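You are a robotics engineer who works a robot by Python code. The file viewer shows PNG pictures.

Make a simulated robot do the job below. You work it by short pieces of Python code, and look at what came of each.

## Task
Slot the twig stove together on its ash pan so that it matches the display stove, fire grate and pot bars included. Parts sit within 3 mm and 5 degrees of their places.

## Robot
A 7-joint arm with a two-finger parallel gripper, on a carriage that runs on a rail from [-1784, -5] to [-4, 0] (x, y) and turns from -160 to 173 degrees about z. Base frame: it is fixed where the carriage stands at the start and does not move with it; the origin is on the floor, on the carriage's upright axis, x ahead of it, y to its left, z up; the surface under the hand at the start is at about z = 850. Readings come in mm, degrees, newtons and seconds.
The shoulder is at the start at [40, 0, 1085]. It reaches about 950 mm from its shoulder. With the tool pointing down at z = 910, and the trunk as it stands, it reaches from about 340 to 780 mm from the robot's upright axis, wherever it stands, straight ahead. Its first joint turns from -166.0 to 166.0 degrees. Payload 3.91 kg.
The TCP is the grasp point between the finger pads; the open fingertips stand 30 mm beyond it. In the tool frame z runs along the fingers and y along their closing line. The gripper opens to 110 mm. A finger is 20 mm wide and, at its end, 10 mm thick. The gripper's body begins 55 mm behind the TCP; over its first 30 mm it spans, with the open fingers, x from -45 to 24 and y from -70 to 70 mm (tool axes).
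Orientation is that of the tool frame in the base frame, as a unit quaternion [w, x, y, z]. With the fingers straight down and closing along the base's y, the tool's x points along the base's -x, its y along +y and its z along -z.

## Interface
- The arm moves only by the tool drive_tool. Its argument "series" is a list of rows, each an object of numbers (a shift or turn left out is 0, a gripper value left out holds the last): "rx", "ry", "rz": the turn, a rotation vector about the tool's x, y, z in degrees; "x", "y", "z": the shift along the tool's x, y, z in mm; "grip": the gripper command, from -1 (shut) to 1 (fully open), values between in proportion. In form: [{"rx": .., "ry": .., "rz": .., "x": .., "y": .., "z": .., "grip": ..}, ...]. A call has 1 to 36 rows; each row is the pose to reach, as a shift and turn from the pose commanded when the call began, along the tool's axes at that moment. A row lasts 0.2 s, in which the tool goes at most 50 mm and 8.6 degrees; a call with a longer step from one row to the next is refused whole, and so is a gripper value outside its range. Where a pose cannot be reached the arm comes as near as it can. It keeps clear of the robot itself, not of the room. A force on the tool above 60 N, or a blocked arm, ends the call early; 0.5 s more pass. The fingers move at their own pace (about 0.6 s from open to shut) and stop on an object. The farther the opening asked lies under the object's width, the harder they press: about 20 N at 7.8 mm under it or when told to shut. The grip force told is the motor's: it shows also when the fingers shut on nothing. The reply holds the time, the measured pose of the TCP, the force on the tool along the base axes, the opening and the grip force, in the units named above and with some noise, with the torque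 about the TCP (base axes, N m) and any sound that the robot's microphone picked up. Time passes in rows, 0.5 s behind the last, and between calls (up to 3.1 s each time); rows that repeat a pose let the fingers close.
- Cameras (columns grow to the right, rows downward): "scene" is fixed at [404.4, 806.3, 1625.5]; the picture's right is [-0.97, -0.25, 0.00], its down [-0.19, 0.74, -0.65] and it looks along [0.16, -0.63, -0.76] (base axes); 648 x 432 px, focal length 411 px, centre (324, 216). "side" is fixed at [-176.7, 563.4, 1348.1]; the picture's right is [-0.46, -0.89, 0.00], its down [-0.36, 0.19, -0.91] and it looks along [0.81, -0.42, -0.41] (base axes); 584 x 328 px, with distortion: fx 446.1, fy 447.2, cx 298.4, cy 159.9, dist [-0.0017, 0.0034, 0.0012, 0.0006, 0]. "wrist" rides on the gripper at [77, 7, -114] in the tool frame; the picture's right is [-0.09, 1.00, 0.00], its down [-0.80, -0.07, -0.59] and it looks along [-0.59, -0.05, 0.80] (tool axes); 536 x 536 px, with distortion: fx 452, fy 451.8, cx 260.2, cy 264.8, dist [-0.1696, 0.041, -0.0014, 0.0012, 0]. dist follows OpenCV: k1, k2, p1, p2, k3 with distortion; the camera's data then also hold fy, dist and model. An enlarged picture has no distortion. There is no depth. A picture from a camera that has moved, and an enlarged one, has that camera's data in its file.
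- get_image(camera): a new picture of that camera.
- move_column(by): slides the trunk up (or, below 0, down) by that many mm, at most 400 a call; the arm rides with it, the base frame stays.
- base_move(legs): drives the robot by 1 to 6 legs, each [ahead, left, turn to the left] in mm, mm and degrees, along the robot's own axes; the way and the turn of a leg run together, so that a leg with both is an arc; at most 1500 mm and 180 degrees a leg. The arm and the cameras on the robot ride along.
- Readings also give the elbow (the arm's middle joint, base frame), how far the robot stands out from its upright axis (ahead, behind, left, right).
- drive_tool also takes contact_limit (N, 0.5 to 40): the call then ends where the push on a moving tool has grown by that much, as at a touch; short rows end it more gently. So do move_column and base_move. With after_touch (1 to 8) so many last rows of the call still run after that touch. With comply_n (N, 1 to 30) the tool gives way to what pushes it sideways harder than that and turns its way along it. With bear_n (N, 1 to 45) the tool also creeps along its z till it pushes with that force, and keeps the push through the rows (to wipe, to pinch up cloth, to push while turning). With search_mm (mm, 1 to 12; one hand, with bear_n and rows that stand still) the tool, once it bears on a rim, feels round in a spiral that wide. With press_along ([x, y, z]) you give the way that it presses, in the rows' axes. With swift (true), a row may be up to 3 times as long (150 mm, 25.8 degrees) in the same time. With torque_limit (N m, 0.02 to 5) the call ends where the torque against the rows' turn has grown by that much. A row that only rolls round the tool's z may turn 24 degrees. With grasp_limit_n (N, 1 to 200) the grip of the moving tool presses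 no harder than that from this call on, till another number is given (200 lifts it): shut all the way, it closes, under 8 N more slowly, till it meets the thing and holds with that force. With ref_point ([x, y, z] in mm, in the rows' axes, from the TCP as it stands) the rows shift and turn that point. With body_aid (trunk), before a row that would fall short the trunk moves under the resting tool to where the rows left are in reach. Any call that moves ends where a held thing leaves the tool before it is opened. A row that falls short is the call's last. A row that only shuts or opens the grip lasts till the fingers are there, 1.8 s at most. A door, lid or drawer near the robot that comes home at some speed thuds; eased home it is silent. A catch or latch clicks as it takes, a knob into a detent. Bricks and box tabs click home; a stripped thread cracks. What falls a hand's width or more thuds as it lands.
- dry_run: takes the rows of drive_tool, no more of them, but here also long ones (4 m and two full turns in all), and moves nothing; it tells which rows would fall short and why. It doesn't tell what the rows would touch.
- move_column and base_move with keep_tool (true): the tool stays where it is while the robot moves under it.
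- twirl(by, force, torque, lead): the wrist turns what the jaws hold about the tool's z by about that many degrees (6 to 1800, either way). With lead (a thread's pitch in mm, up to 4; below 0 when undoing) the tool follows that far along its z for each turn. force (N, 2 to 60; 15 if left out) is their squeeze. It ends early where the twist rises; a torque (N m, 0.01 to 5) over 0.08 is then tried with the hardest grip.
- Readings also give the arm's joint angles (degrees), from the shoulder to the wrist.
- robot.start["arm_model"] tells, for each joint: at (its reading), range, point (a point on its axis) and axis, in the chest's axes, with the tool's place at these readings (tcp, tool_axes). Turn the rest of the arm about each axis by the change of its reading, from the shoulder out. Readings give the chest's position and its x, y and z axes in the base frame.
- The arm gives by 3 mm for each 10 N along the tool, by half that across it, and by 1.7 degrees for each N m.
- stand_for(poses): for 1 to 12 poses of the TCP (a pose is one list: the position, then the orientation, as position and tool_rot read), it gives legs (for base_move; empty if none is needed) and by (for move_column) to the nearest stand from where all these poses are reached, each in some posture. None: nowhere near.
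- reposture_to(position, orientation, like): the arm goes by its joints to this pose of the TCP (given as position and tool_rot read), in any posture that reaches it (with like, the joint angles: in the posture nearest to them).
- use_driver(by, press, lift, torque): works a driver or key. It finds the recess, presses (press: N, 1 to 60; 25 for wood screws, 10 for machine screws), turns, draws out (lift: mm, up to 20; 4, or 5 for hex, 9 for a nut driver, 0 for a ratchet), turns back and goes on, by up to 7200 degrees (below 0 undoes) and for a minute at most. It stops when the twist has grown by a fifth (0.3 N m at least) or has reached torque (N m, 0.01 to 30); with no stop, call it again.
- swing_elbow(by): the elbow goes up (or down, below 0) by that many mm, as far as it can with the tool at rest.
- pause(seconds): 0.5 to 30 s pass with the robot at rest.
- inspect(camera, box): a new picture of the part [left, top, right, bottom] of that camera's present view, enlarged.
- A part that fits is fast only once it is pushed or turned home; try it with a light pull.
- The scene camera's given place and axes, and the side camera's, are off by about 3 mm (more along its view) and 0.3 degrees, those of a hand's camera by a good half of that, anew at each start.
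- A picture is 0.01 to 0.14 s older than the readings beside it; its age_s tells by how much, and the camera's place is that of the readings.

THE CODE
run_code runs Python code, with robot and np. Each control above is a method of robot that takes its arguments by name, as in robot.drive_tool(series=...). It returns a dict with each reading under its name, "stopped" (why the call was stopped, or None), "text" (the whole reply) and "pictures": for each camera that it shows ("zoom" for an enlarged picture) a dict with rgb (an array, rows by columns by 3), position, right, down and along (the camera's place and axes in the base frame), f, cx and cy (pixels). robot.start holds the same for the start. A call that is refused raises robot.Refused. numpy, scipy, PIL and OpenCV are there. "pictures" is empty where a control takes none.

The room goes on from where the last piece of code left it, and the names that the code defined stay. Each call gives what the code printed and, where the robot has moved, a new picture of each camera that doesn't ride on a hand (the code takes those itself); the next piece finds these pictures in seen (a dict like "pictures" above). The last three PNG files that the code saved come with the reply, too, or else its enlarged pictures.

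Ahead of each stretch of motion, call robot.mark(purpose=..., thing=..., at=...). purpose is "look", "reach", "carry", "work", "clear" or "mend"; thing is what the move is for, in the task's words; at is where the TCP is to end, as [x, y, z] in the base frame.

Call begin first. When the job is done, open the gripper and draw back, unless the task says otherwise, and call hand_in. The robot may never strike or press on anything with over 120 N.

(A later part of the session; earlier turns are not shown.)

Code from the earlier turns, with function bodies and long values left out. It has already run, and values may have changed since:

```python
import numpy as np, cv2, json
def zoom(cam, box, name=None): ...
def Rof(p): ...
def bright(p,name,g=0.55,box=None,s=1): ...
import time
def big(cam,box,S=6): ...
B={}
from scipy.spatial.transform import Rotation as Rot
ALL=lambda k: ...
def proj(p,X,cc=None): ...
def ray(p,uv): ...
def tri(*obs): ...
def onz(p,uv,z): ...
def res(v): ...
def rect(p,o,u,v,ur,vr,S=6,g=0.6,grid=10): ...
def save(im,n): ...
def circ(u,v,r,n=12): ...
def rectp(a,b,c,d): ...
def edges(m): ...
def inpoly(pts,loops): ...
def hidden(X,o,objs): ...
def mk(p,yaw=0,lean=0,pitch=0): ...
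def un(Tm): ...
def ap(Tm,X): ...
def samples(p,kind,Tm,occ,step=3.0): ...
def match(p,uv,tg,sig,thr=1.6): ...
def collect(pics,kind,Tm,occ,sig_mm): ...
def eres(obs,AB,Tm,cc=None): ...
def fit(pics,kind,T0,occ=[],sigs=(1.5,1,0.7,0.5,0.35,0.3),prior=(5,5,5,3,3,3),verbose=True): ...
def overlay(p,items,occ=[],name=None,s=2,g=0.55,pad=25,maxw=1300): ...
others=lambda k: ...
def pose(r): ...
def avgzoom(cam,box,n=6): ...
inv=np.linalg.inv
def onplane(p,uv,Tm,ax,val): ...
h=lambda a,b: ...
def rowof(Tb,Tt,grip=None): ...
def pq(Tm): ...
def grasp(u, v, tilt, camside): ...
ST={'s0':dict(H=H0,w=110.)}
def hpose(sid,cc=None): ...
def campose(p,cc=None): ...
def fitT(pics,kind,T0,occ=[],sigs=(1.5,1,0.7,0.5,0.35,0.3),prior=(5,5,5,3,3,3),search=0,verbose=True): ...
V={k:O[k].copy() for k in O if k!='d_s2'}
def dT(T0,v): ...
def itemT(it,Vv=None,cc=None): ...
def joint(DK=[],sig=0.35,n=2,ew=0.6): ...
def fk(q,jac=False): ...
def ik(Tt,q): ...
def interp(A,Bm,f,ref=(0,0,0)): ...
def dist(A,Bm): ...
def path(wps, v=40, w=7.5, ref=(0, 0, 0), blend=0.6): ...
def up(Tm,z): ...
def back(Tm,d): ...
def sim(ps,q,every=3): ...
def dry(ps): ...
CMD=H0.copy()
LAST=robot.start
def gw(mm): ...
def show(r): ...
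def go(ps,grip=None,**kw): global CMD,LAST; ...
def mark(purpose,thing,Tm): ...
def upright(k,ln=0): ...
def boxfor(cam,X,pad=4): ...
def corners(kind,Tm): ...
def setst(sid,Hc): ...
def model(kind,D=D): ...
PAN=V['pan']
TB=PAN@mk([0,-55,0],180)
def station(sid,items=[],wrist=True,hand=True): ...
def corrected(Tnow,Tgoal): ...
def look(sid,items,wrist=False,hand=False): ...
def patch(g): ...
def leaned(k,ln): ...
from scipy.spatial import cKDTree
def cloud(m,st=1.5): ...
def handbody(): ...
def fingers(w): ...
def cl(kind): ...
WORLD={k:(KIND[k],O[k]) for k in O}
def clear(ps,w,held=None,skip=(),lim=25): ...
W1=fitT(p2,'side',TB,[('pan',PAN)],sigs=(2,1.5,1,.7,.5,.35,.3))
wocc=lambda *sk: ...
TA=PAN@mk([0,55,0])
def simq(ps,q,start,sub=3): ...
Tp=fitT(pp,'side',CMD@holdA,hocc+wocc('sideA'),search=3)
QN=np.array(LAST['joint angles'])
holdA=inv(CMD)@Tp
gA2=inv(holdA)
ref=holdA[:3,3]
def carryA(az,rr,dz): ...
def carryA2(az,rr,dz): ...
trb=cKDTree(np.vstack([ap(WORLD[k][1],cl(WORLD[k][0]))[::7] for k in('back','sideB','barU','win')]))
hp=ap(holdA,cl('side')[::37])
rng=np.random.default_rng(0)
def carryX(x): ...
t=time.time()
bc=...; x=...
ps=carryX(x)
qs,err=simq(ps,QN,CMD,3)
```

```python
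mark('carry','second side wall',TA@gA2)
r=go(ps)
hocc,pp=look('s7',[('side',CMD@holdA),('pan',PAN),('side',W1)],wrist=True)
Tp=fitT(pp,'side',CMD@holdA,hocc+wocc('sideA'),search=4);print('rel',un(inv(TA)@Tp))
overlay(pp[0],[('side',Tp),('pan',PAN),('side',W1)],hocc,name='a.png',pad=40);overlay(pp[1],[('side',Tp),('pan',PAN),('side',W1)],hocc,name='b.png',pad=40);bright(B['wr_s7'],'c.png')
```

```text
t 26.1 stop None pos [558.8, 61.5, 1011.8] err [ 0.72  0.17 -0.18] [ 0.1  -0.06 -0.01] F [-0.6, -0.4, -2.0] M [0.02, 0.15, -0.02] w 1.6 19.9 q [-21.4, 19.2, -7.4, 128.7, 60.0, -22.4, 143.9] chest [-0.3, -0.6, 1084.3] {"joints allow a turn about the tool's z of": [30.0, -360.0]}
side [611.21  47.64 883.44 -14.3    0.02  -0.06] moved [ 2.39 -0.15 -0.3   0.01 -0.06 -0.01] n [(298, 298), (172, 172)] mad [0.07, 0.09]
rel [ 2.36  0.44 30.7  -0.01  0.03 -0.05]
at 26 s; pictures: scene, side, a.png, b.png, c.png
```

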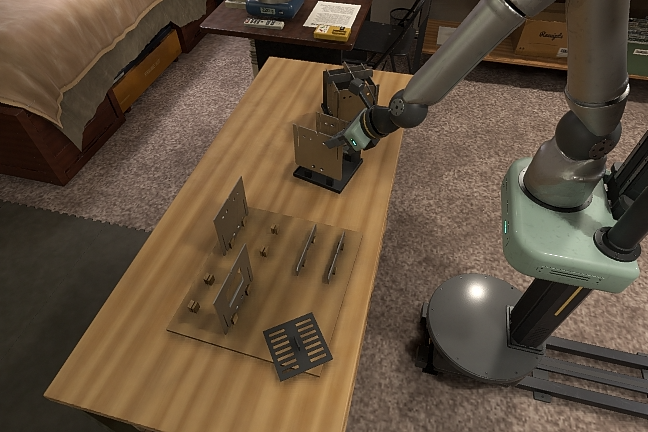

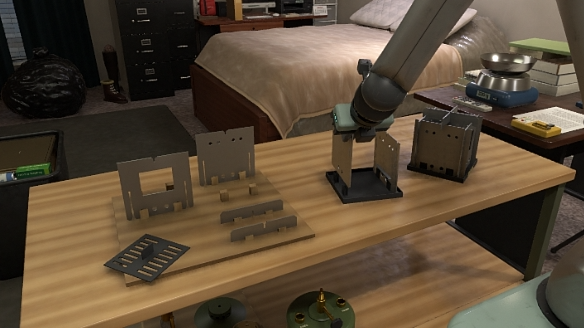

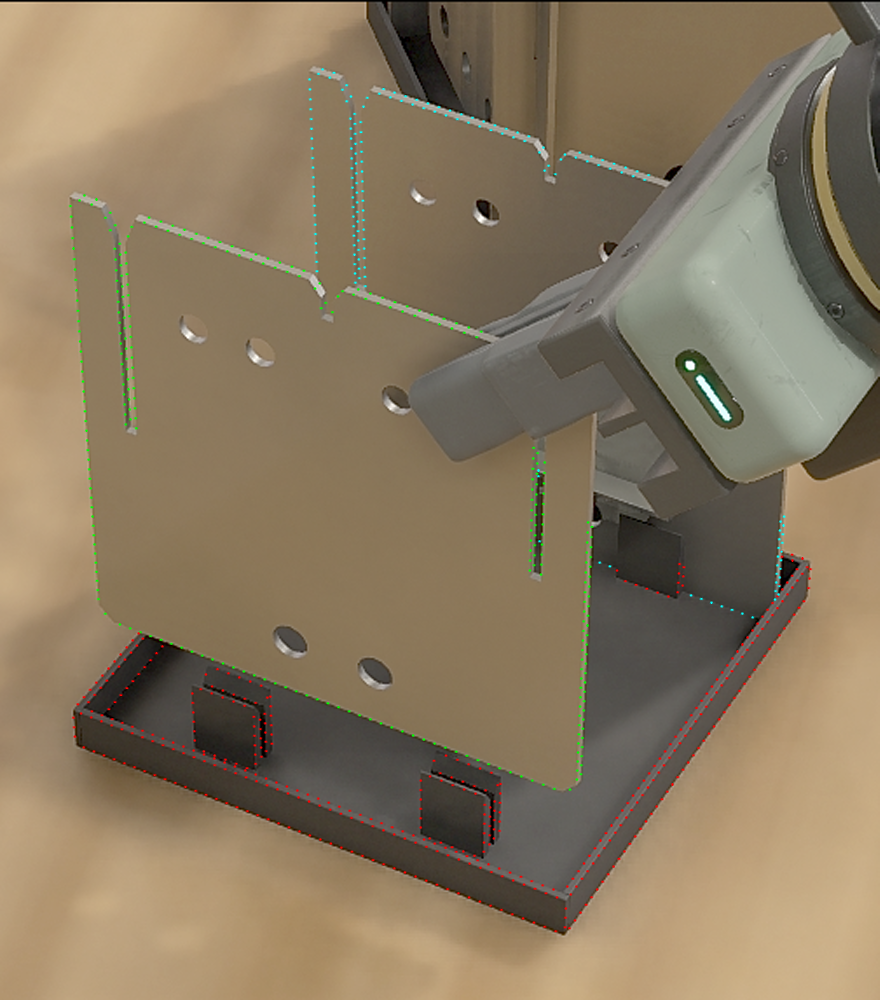

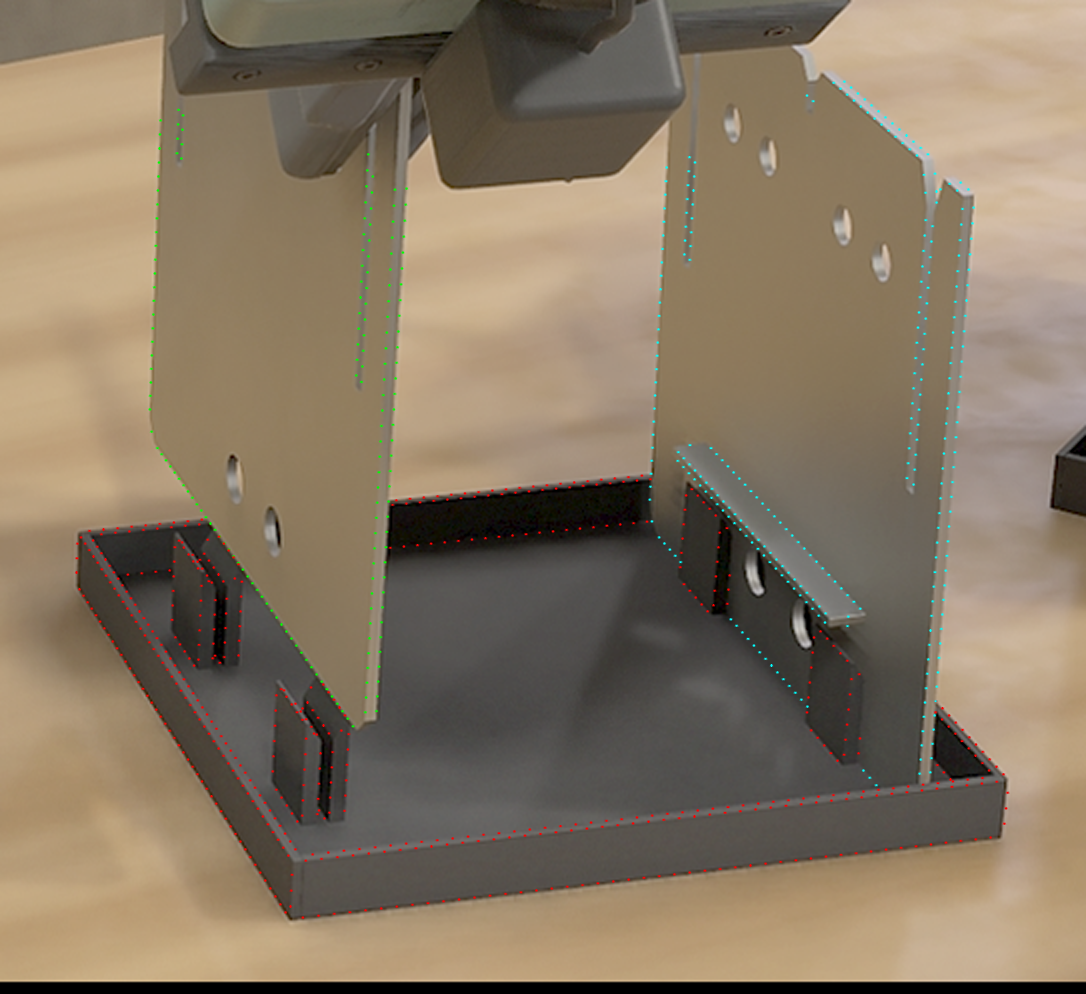

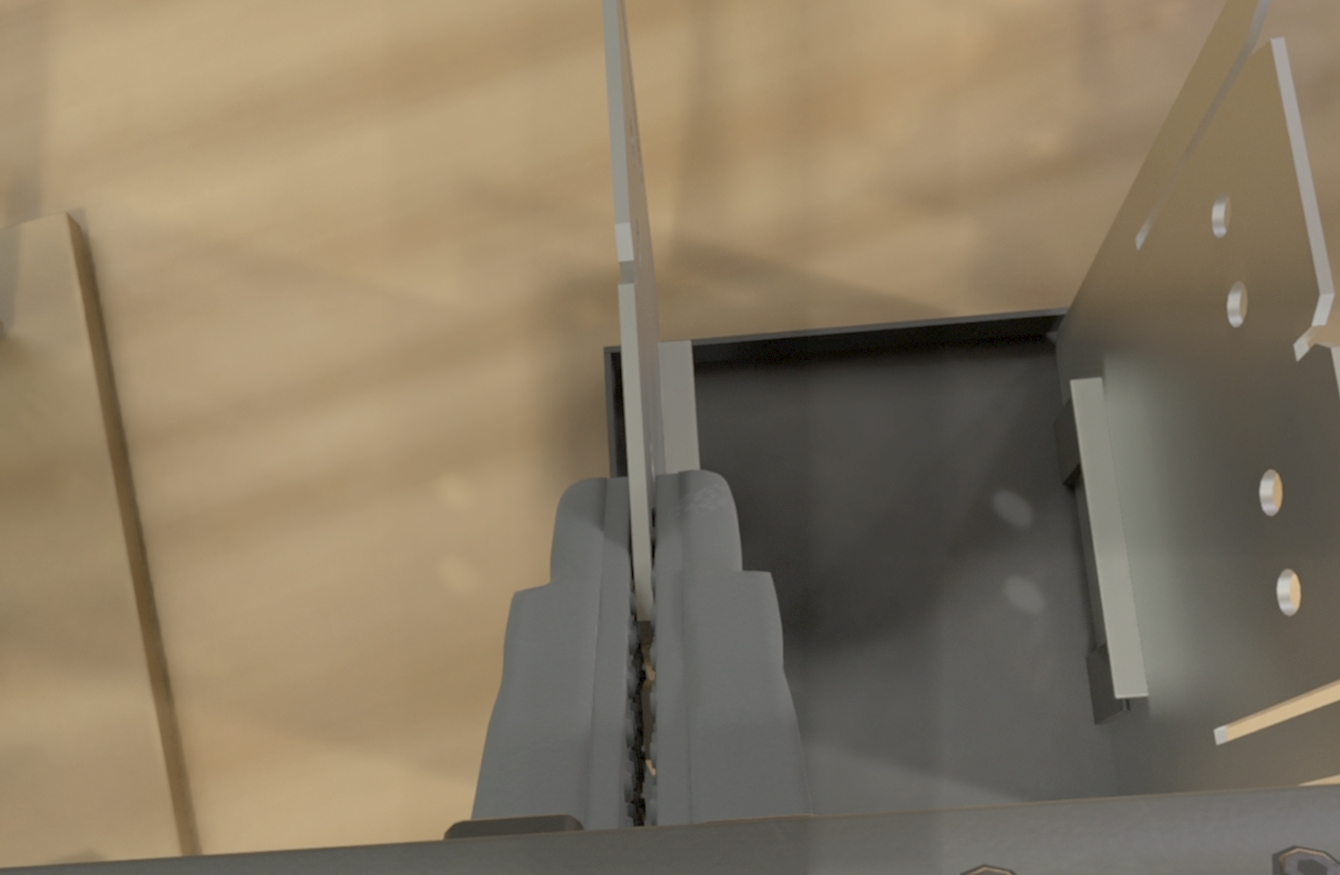

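```python
hold=inv(CMD)@Tp;g=inv(hold)
TAf=TA@mk([-0.3,0,0],0,-1.1)
ps=path([CMD,(TA@mk([-0.3,0,24],0,-0.3)@g,5),(TAf@mk([0,0,3])@g,5),(TAf@mk([0,0,-1.0])@g,2.2)],blend=0.3)
mark('carry','second side wall',TAf@g)
r=go(ps,contact_limit=6)
hocc,pp=look('s8',[('side',TA),('pan',PAN)])
Tp=fitT(pp,'side',CMD@hold,hocc+wocc('sideA'),search=3)
Pn=fitT(pp,'pan',PAN,hocc+[('side',Tp),('side',W1)],sigs=(.5,.35,.3))
print('rel',un(inv(Pn@mk([0,55,0]))@Tp))
overlay(pp[0],[('side',Tp),('pan',Pn)],hocc,name='a.png');
```

```text
t 28.1 stop None pos [556.2, 63.7, 979.5] err [ 0.07 -0.25 -0.8 ] [ 0.03 -0.03 -0.18] F [-0.1, 0.1, 0.2] M [0.11, 0.2, 0.04] w 1.6 20.1 q [-20.1, 23.3, -4.9, 129.4, 54.5, -26.2, 150.2] chest [-0.3, -0.5, 1084.4] {"joints allow a turn about the tool's z of": [30.0, -360.0]}
side [607.95  47.79 852.92 -14.35  -1.12  -0.01] moved [-0.58 -0.06  1.19 -0.02 -0.   -0.07] n [(258, 263), (128, 131)] mad [0.08, 0.09]
pan [595.25  -5.41 852.78 -14.26  -0.03  -0.04] moved [-0.    0.1   0.04 -0.04 -0.03  0.03] n [(308, 308), (490, 496)] mad [0.15, 0.32]
rel [-0.79 -0.31  0.17 -0.09 -1.09  0.03]
at 28 s; pictures: scene, side, a.png
```

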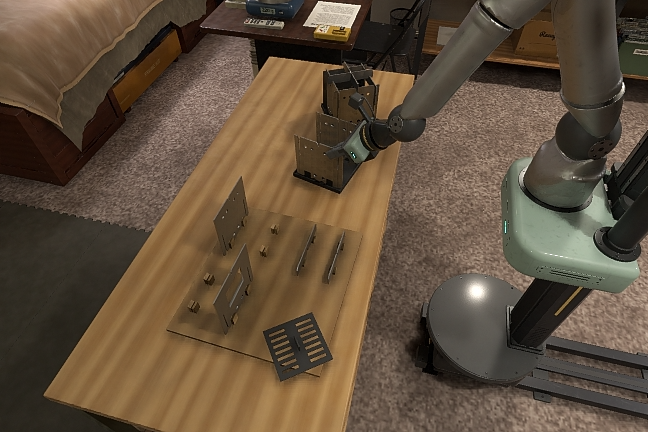

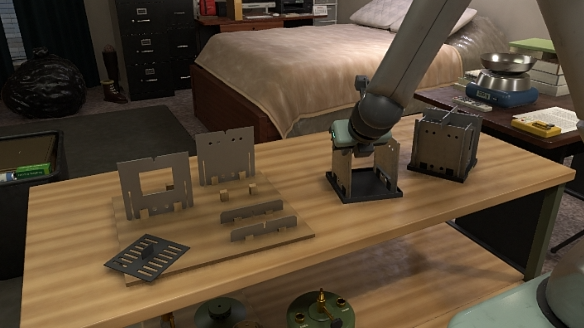

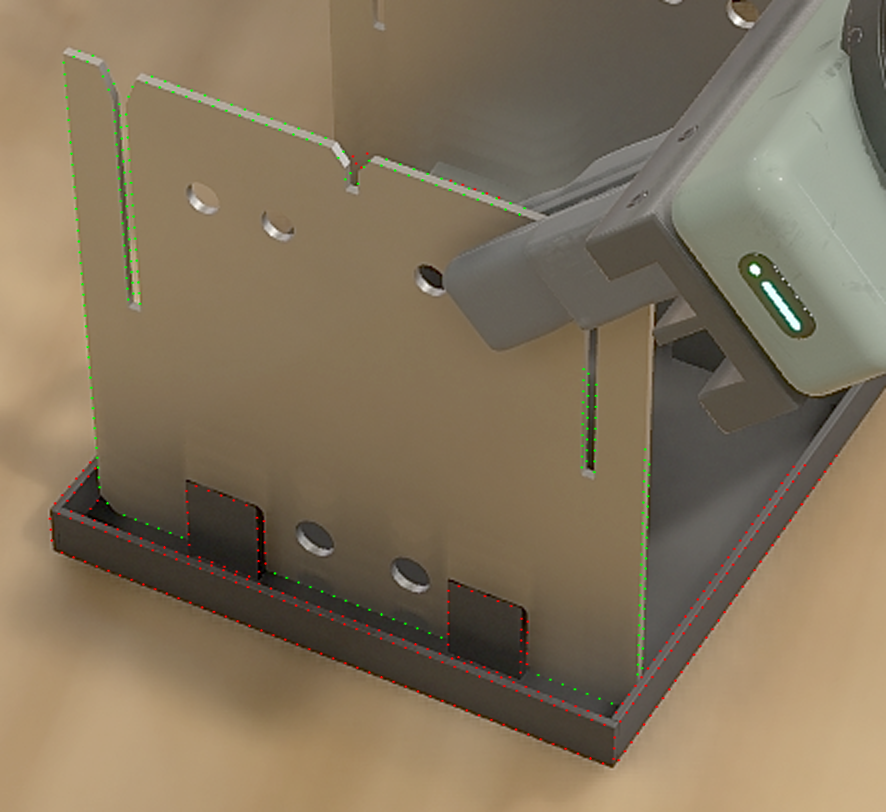

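```python
W2=Tp;WORLD['sideA']=('side',W2);QN=np.array(LAST['joint angles'])
gG=grasp(0,6.0,0,1);GG=V['grate']@gG
top=up(back(CMD,15),35);p1=path([CMD,top],v=26)
q1=simq(p1,QN,CMD)[0][-1];qg=ik(up(GG,70),[-45,60,0,50,0,70,97])[0];print(q1,qg)
js=[fk(q1+(qg-q1)*f) for f in np.linspace(0,1,9)]
for j in js: print(j[:3,3],j[:3,2])
mid=fk(q1+(qg-q1)*0.3)
ps=path([top,mid,up(GG,70),(up(GG,22),22)],v=45)
qs,err=simq(ps,q1,top);print(np.c_[qs[1:].round(),[p[:3,3].round() for p in ps]].astype(int),err)
clear(p1+ps+[GG],24);print(dry(p1+ps+[GG]))
```

```text
[-24.42  16.27  -8.63 130.01  67.84 -22.8  136.19] [-45.48  60.03  -0.03  47.56   0.04  72.42  97.67]
[ 545.36   66.88 1025.32] [ 0.72 -0.2  -0.67]
[ 588.82  161.38 1024.75] [ 0.72  0.05 -0.7 ]
[ 608.34  251.47 1021.53] [ 0.63  0.25 -0.73]
[ 608.94  330.34 1014.78] [ 0.5   0.39 -0.78]
[ 597.16  393.91 1004.75] [ 0.34  0.44 -0.83]
[579.55 440.96 992.7 ] [ 0.19  0.41 -0.89]
[561.31 472.64 980.6 ] [ 0.08  0.31 -0.95]
[545.51 491.58 970.64] [ 0.02  0.17 -0.99]
[532.84 500.86 964.79] [-0.  0. -1.]
[[ -25   17   -8  129   67  -22  135  549   80 1025]
 [ -25   18   -7  127   64  -19  133  559  111 1024]
 [ -26   19   -6  124   62  -15  131  568  143 1023]
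 [ -27   21   -5  121   60  -11  128  578  175 1022]
 [ -28   23   -5  117   59   -7  124  587  208 1021]
 [ -30   26   -6  112   57   -2  121  597  240 1021]
 [ -32   28   -8  108   55    4  119  606  272 1020]
 [ -35   30  -11  104   52    9  118  607  294 1017]
 [ -38   31  -13  102   48   14  118  601  310 1013]
 [ -40   33  -15  100   44   18  117  596  326 1009]
 [ -42   34  -16   97   40   23  115  590  342 1005]
 [ -43   36  -16   94   37   27  114  584  357 1001]
 [ -44   38  -16   90   33   31  112  579  373  997]
 [ -45   40  -16   87   30   36  111  573  389  993]
 [ -46   42  -16   83   27   40  109  567  405  989]
 [ -47   44  -16   78   24   45  106  562  421  985]
 [ -48   47  -15   74   22   50  104  556  436  981]
 [ -48   49  -15   68   19   55  102  550  452  977]
 [ -49   53  -14   63   17   60   99  545  468  973]
 [ -50   56  -14   56   14   66   96  539  484  969]
 [ -50   60  -13   49   12   71   93  534  498  963]
 [ -51   62  -13   49   12   71   93  533  501  946]
 [ -51   63  -13   49   12   69   92  533  501  925]
 [ -51   63  -13   50   12   68   92  533  501  917]] 0.028672273027864632
clear(28 rows): ['fing-sideA 10.6@0', 'fing-grate 3.3@27']
every row is in reach
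at 28 s; pictures: scene, side
```

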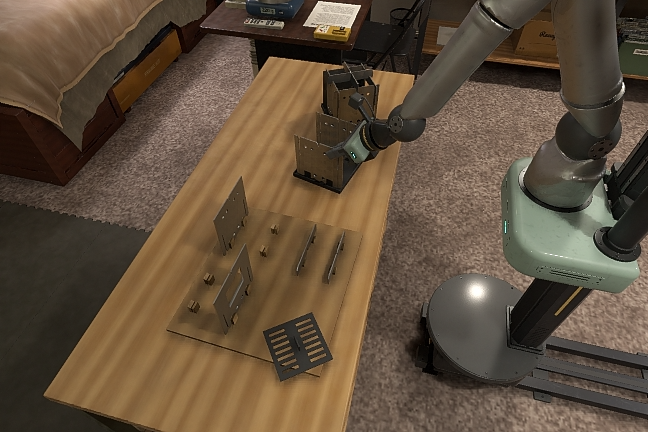

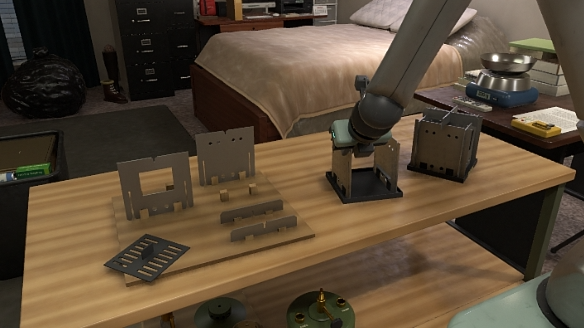

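```python
mark('clear','second side wall',top)
r=go([CMD]+p1,grip=gw(24))
mark('reach','fire grate',GG)
r=go(ps)
hocc,pp=look('s9',[('grate',V['grate'])],wrist=True,hand=True)
Hc=fitT(pp,('handE',ST['s9']['w']),ST['s9']['H'],wocc(),search=4,prior=(5,5,5,.1,.1,.1));print('hand vs cmd',Hc[:3,3]-CMD[:3,3],Rot.from_matrix(Hc[:3,:3]@CMD[:3,:3].T).as_rotvec(degrees=True))
setst('s9',Hc);overlay('wr_s9',[('grate',V['grate'])],hocc,name='a.png')
_,p2=look('s9b',[('side',TB),('side',TA),('pan',PAN)])
W2=fitT(p2,'side',W2,wocc('sideA'),sigs=(1.5,1,.7,.5,.35,.3));W1=fitT(p2,'side',W1,wocc('sideB'),sigs=(.7,.5,.35,.3))
for W in(W1,W2): print(un(inv(PAN)@W),ap(inv(PAN)@W,[[0,-1,130],[0,-1,33]]))
overlay(p2[0],[('side',W1),('side',W2),('pan',PAN)],name='b.png');overlay(p2[1],[('side',W1),('side',W2),('pan',PAN)],name='c.png');
```

```text
t 29.5 stop None pos [545.7, 67.6, 1024.3] err [ 0.34  0.72 -1.02] [ 0.13 -0.05 -0.14] F [0.8, 1.0, 0.3] M [-0.01, 0.01, -0.01] w 23.9 0.2 q [-24.0, 16.4, -8.1, 130.1, 67.3, -23.0, 136.8] chest [-0.4, -0.5, 1084.3] {"joints allow a turn about the tool's z of": [40.0, -360.0]}
t 34.8 stop None pos [533.1, 499.7, 915.5] err [ 0.26 -1.16 -1.29] [-0.   -0.26  0.11] F [-1.0, -0.1, -0.9] M [0.02, 0.01, -0.01] w 23.9 0.1 q [-51.2, 63.3, -13.9, 50.2, 13.3, 67.6, 91.8] chest [-0.3, -0.5, 1084.3] {"joints allow a turn about the tool's z of": [90.0, -290.0]}
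('handE', 23.9) [ 532.85  499.84  916.41  -52.16   -0.09 -179.75] moved [ 0.27 -0.71  0.08  0.13  0.32 -0.02] n [(162, 179), (260, 270)] mad [0.52, 0.21]
hand vs cmd [ 0.01 -1.02 -0.39] [0.14 0.22 0.05]
side [607.93  47.89 852.87 -14.33   0.05   0.05] moved [-0.03  0.1  -0.05  1.16 -0.23  0.02] n [(324, 339), (277, 291)] mad [0.09, 0.09]
side [581.03 -58.68 852.87 165.66   1.55  -0.09] moved [ 0.01  0.01  0.01 -0.01  0.    0.  ] n [(340, 361), (370, 375)] mad [0.12, 0.1]
[ -0.66 -55.04   0.13 179.95   1.55  -0.1 ] [[ -0.44 -50.54 130.05]
 [ -0.61 -53.15  33.09]]
[-0.89 54.87  0.13 -0.04  0.06  0.06] [[ -0.77  53.73 130.13]
 [ -0.86  53.83  33.13]]
at 35 s; pictures: scene, side, a.png, b.png, c.png
```

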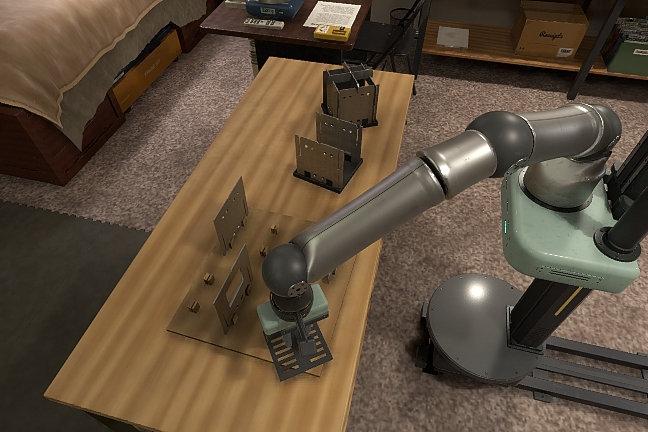

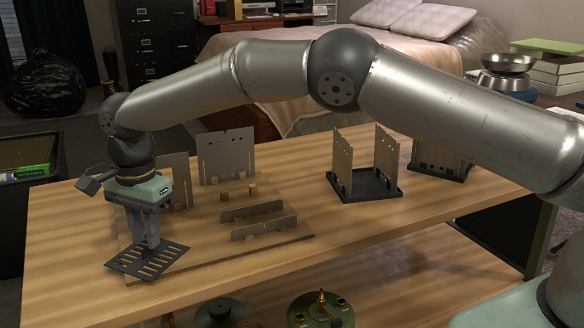

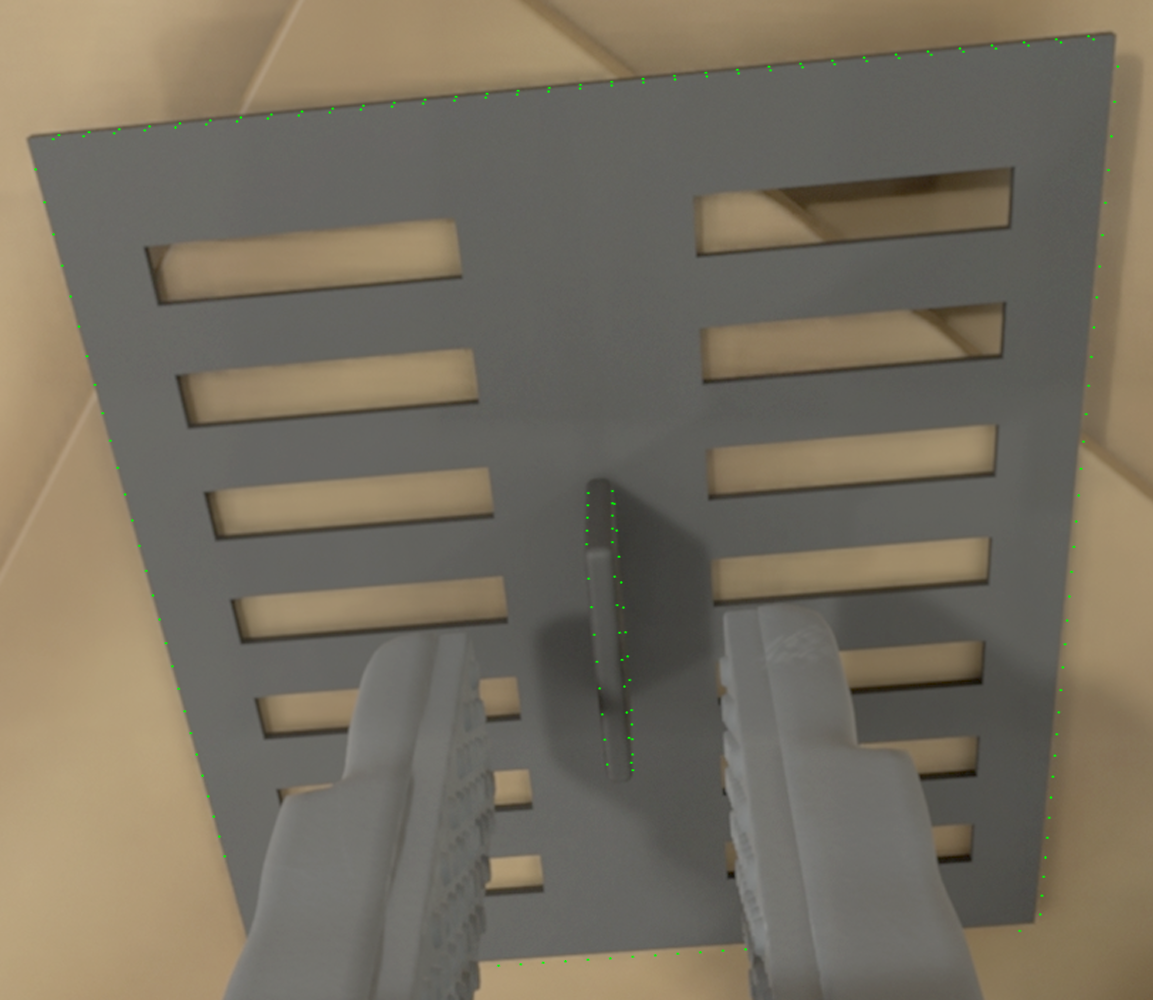

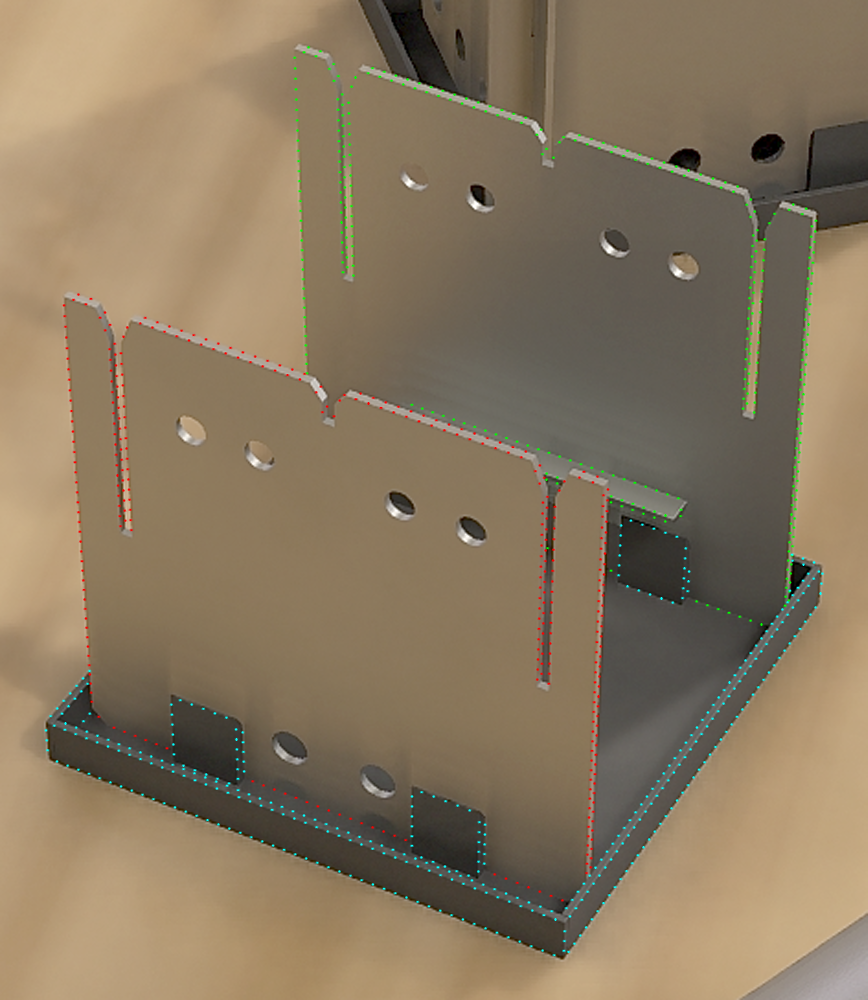

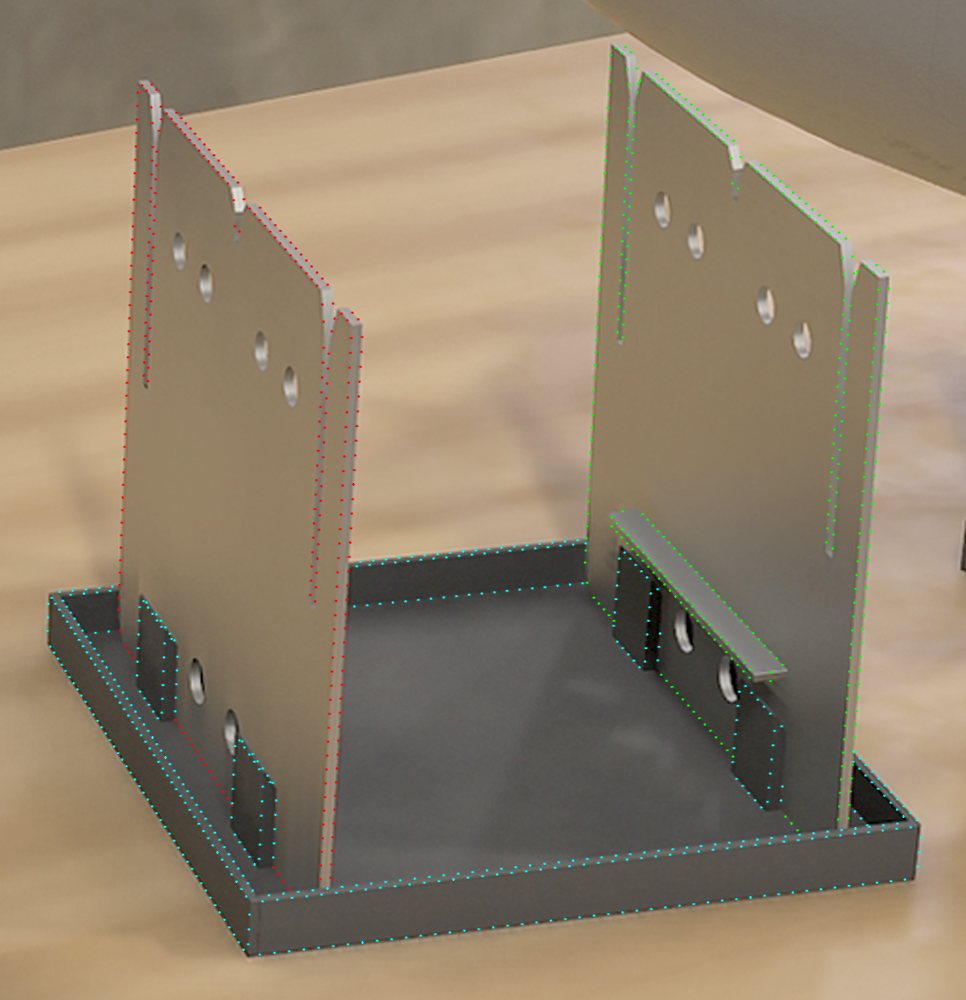

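```python
WORLD['sideA']=('side',W2);WORLD['sideB']=('side',W1)
GGc=GG.copy();GGc[:3,3]-=(Hc[:3,3]-CMD[:3,3])*0.7
mark('reach','fire grate',GGc)
ps=path([CMD,GGc],v=12,blend=0.4)
r=go(ps+[GGc],grip=list(np.linspace(gw(22),gw(14),len(ps)))+[-1])
QN=np.array(LAST['joint angles']);holdG=inv(CMD)@V['grate'];g=inv(holdG)
def GP(z,tilt,v,u=-0.77): return PAN@mk([u,v,z],90,0,tilt)
ps=path([CMD,(up(CMD,45),20),mk([550,330,985],108,0,6)@g,GP(178,18,40)@g,(GP(156,18,1.3)@g,22)],v=45)
dn=path([GP(156,18,1.3)@g,GP(108,18,1.1)@g,GP(55,0,0.6)@g,GP(32,0,0.3)@g],v=8,w=3,ref=holdG[:3,3])
clear(ps,3,('grate',holdG),skip=('grate',));clear(ps[-1:]+dn,3,('grate',holdG),skip=('grate',));print(dry(ps+dn[::4]+dn[-1:]))
print(simq(ps+dn,QN,CMD)[0][::4].round())
```

```text
t 36.2 stop None pos [532.7, 500.0, 893.5] err [-0.13 -1.58 -1.56] [-0.05 -0.11  0.11] F [-0.6, -0.8, -0.1] M [-0.05, 0.03, 0.0] w 2.5 20.1 q [-51.1, 65.1, -13.6, 50.2, 13.5, 65.8, 91.8] chest [-0.3, -0.5, 1084.3] {"joints allow a turn about the tool's z of": [90.0, -290.0]}
clear(17 rows): ['held-sideA 9.8@16']
clear(18 rows): ['held-pan 10.2@17', 'held-sideA 0.2@17', 'body-sideB 6.4@17', 'held-sideB 0.2@13', 'held-barL 21.2@0', 'held-barU 21.9@0']
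every row is in reach
[[-51.  65. -14.  50.  14.  66.  92.]
 [-51.  56. -16.  58.  13.  68.  94.]
 [-48.  41. -25.  78.  10.  66. 100.]
 [-40.  38. -33.  82.   7.  69. 103.]
 [-32.  39. -38.  84.   6.  68. 102.]
 [-31.  41. -38.  86.   7.  65. 101.]
 [-31.  42. -36.  88.   8.  61. 101.]
 [-23.  41. -31.  92.  16.  54.  94.]
 [-18.  42. -26.  95.  22.  49.  87.]]
at 36 s; pictures: scene, side
```

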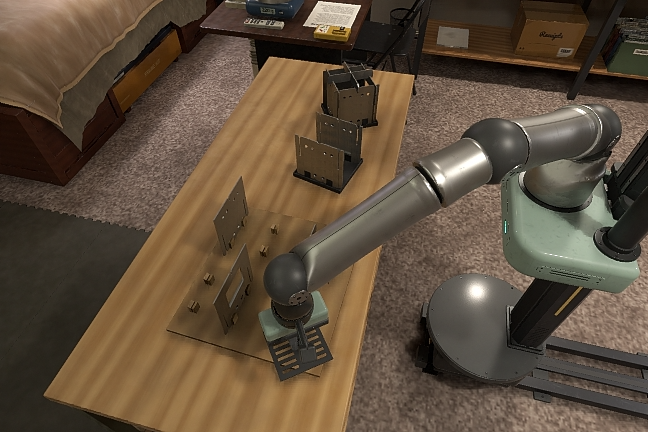

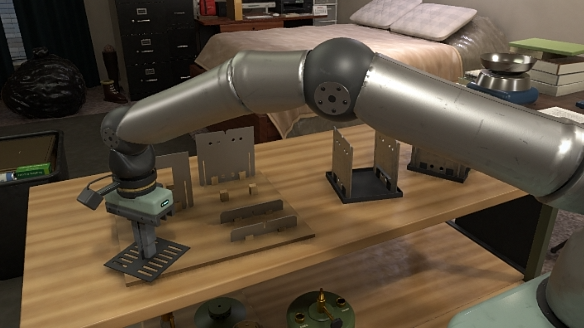

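```python
mark('carry','fire grate',GP(32,0,0.3)@g)
r=go(ps)
hocc,pp=look('s10',[('grate',CMD@holdG),('side',W1),('side',W2)],wrist=True,hand=True)
Tp=fitT(pp,'grate',CMD@holdG,hocc+wocc('grate'),search=4);print('rel',un(inv(PAN)@Tp))
Hc=fitT(pp,('handE',ST['s10']['w']),ST['s10']['H'],[('grate',Tp)],search=4,prior=(5,5,5,.1,.1,.1));print('hand vs cmd',Hc[:3,3]-CMD[:3,3]);setst('s10',Hc)
its=[('grate',Tp),('side',W1),('side',W2)]
overlay(pp[0],its,hocc,name='a.png');overlay(pp[1],its,hocc,name='b.png');overlay('wr_s10',its,hocc,name='c.png');
```

```text
t 40.1 stop None pos [599.4, 6.9, 1042.7] err [ 1.26 -0.34 -0.36] [-0.03  0.04 -0.03] F [-0.5, 0.1, -1.7] M [0.01, -0.02, 0.01] w 2.5 19.7 q [-30.9, 39.1, -37.0, 84.6, 5.3, 67.0, 101.6] chest [-0.3, -0.5, 1084.3] {"joints allow a turn about the tool's z of": [110.0, -310.0]}
grate [ 596.11   -3.45 1009.11   75.72    0.07   17.89] moved [1.29 0.59 0.37 0.13 0.04 0.01] n [(180, 182), (201, 207)] mad [0.09, 0.07]
rel [  0.34   2.19 156.37  90.01   0.07  17.88]
('handE', 2.5) [ 598.93    7.5  1043.35 -104.21   -0.07  162.29] moved [0.29 0.35 0.42 0.29 0.01 0.01] n [(193, 197), (203, 205)] mad [0.23, 0.36]
hand vs cmd [0.79 0.26 0.29]
at 40 s; pictures: scene, side, a.png, b.png, c.png
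```

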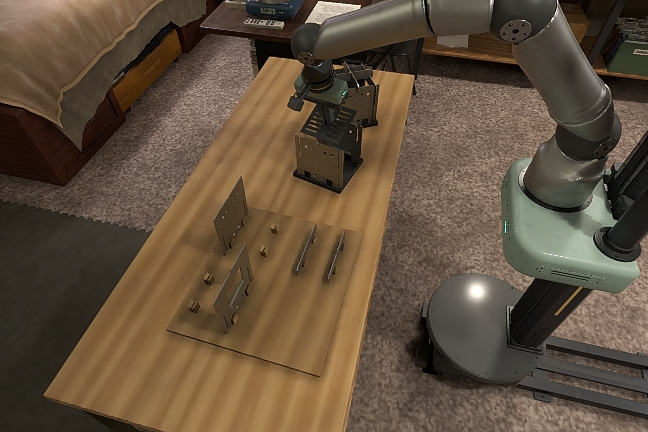

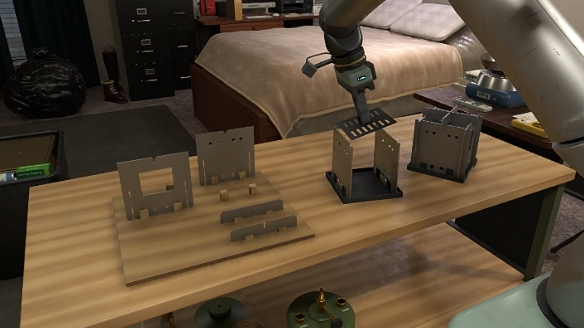

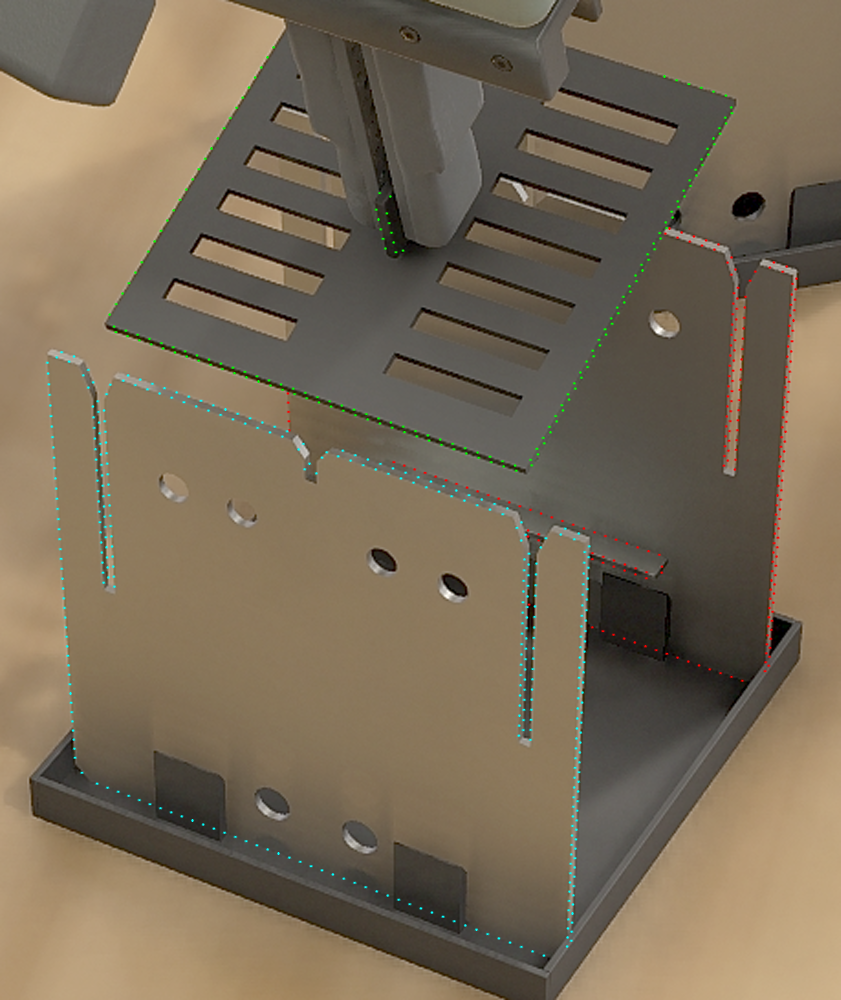

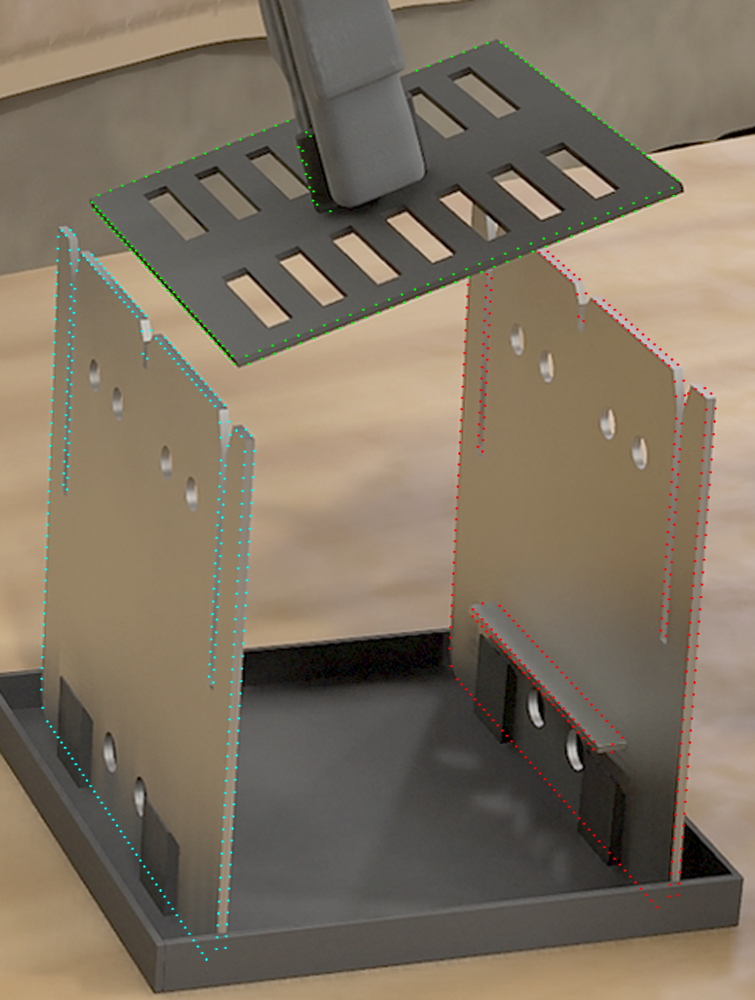

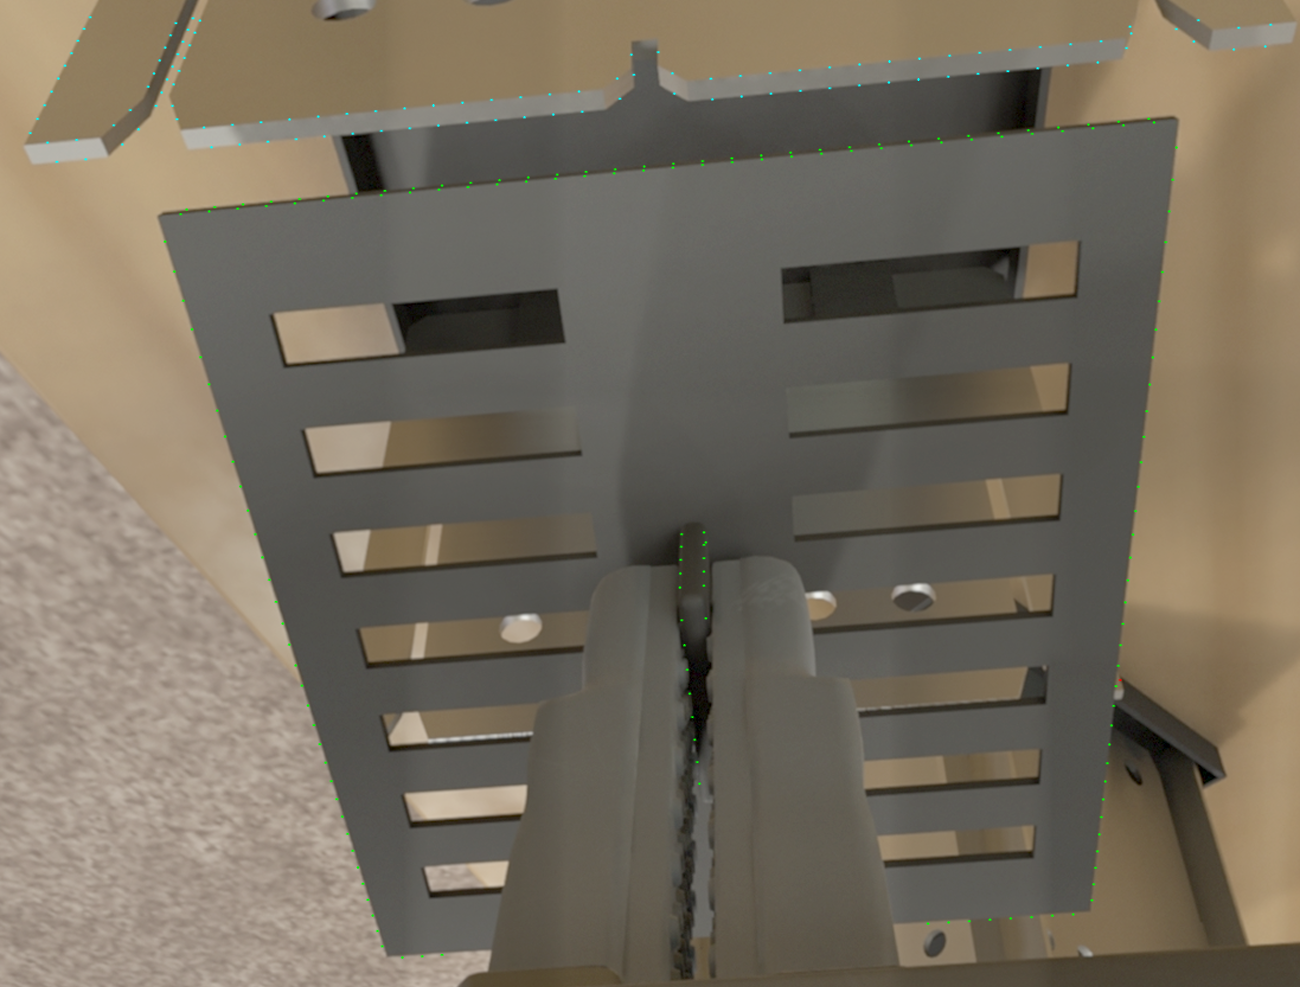

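```python
holdG=inv(CMD)@Tp;g=inv(holdG)
ps=path([CMD,GP(150,18,0.6)@g,GP(130,18,1.2)@g,GP(108,18,1.4)@g,GP(52,0,0.6)@g,GP(35,0,0.3)@g],v=5,w=2.5,ref=holdG[:3,3],blend=0.5)
print(len(ps));mark('carry','fire grate',GP(32,0,0.3)@g)
r=go(ps,contact_limit=5)
hocc,pp=look('s11',[('side',W1),('side',W2),('pan',PAN)],wrist=True,hand=True)
def walls(pp,extra=[]):
    global W1,W2
    W2=fitT(pp,'side',W2,extra+wocc('sideA'),sigs=(2,1.5,1,.7,.5,.35,.3),verbose=False);W1=fitT(pp,'side',W1,extra+wocc('sideB'),sigs=(2,1.5,1,.7,.5,.35,.3),verbose=False)
    WORLD['sideA']=('side',W2);WORLD['sideB']=('side',W1)
    for W in(W1,W2): print('wall',un(inv(PAN)@W))
Tp=fitT(pp,'grate',CMD@holdG,hocc+wocc('grate'),search=3);print('rel',un(inv(PAN)@Tp))
walls(pp,hocc+[('grate',Tp)])
Hc=fitT(pp,('handE',ST['s11']['w']),ST['s11']['H'],wocc(),search=4,prior=(5,5,5,.1,.1,.1));print('hand vs cmd',Hc[:3,3]-CMD[:3,3]);setst('s11',Hc)
its=[('grate',Tp),('side',W1),('side',W2),('pan',PAN)]
overlay(pp[0],its,hocc,name='a.png',pad=60);overlay(pp[1],its,hocc,name='b.png',pad=60);overlay('wr_s11',its,hocc,name='c.png');
```

```text
26
t 45.6 stop None pos [594.1, -5.5, 921.8] err [ 0.23 -0.58 -1.58] [-0.26  0.17  0.02] F [-0.6, 0.0, -1.2] M [-0.01, 0.0, 0.0] w 2.5 20.1 q [-17.1, 42.2, -24.5, 95.0, 21.7, 47.7, 87.6] chest [-0.2, -0.5, 1084.3] {"joints allow a turn about the tool's z of": [110.0, -320.0]}
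grate [593.78  -4.96 887.31  75.67  -0.04   0.36] moved [-0.8   0.06 -0.43 -0.35  0.06 -0.04] n [(70, 71), (88, 120)] mad [0.16, 0.12]
rel [-1.56  0.16 34.57 89.96 -0.03  0.36]
wall [ -0.47 -55.2    0.24 179.94   0.09   0.01]
wall [-0.87 54.87  0.12 -0.03  0.06  0.04]
('handE', 2.5) [ 593.97   -4.75  923.42 -104.24    0.02  179.86] moved [ 0.12 -0.27  0.73  0.08 -0.03  0.  ] n [(128, 128), (221, 222)] mad [0.41, 0.35]
hand vs cmd [0.11 0.18 0.04]
at 46 s; pictures: scene, side, a.png, b.png, c.png
```

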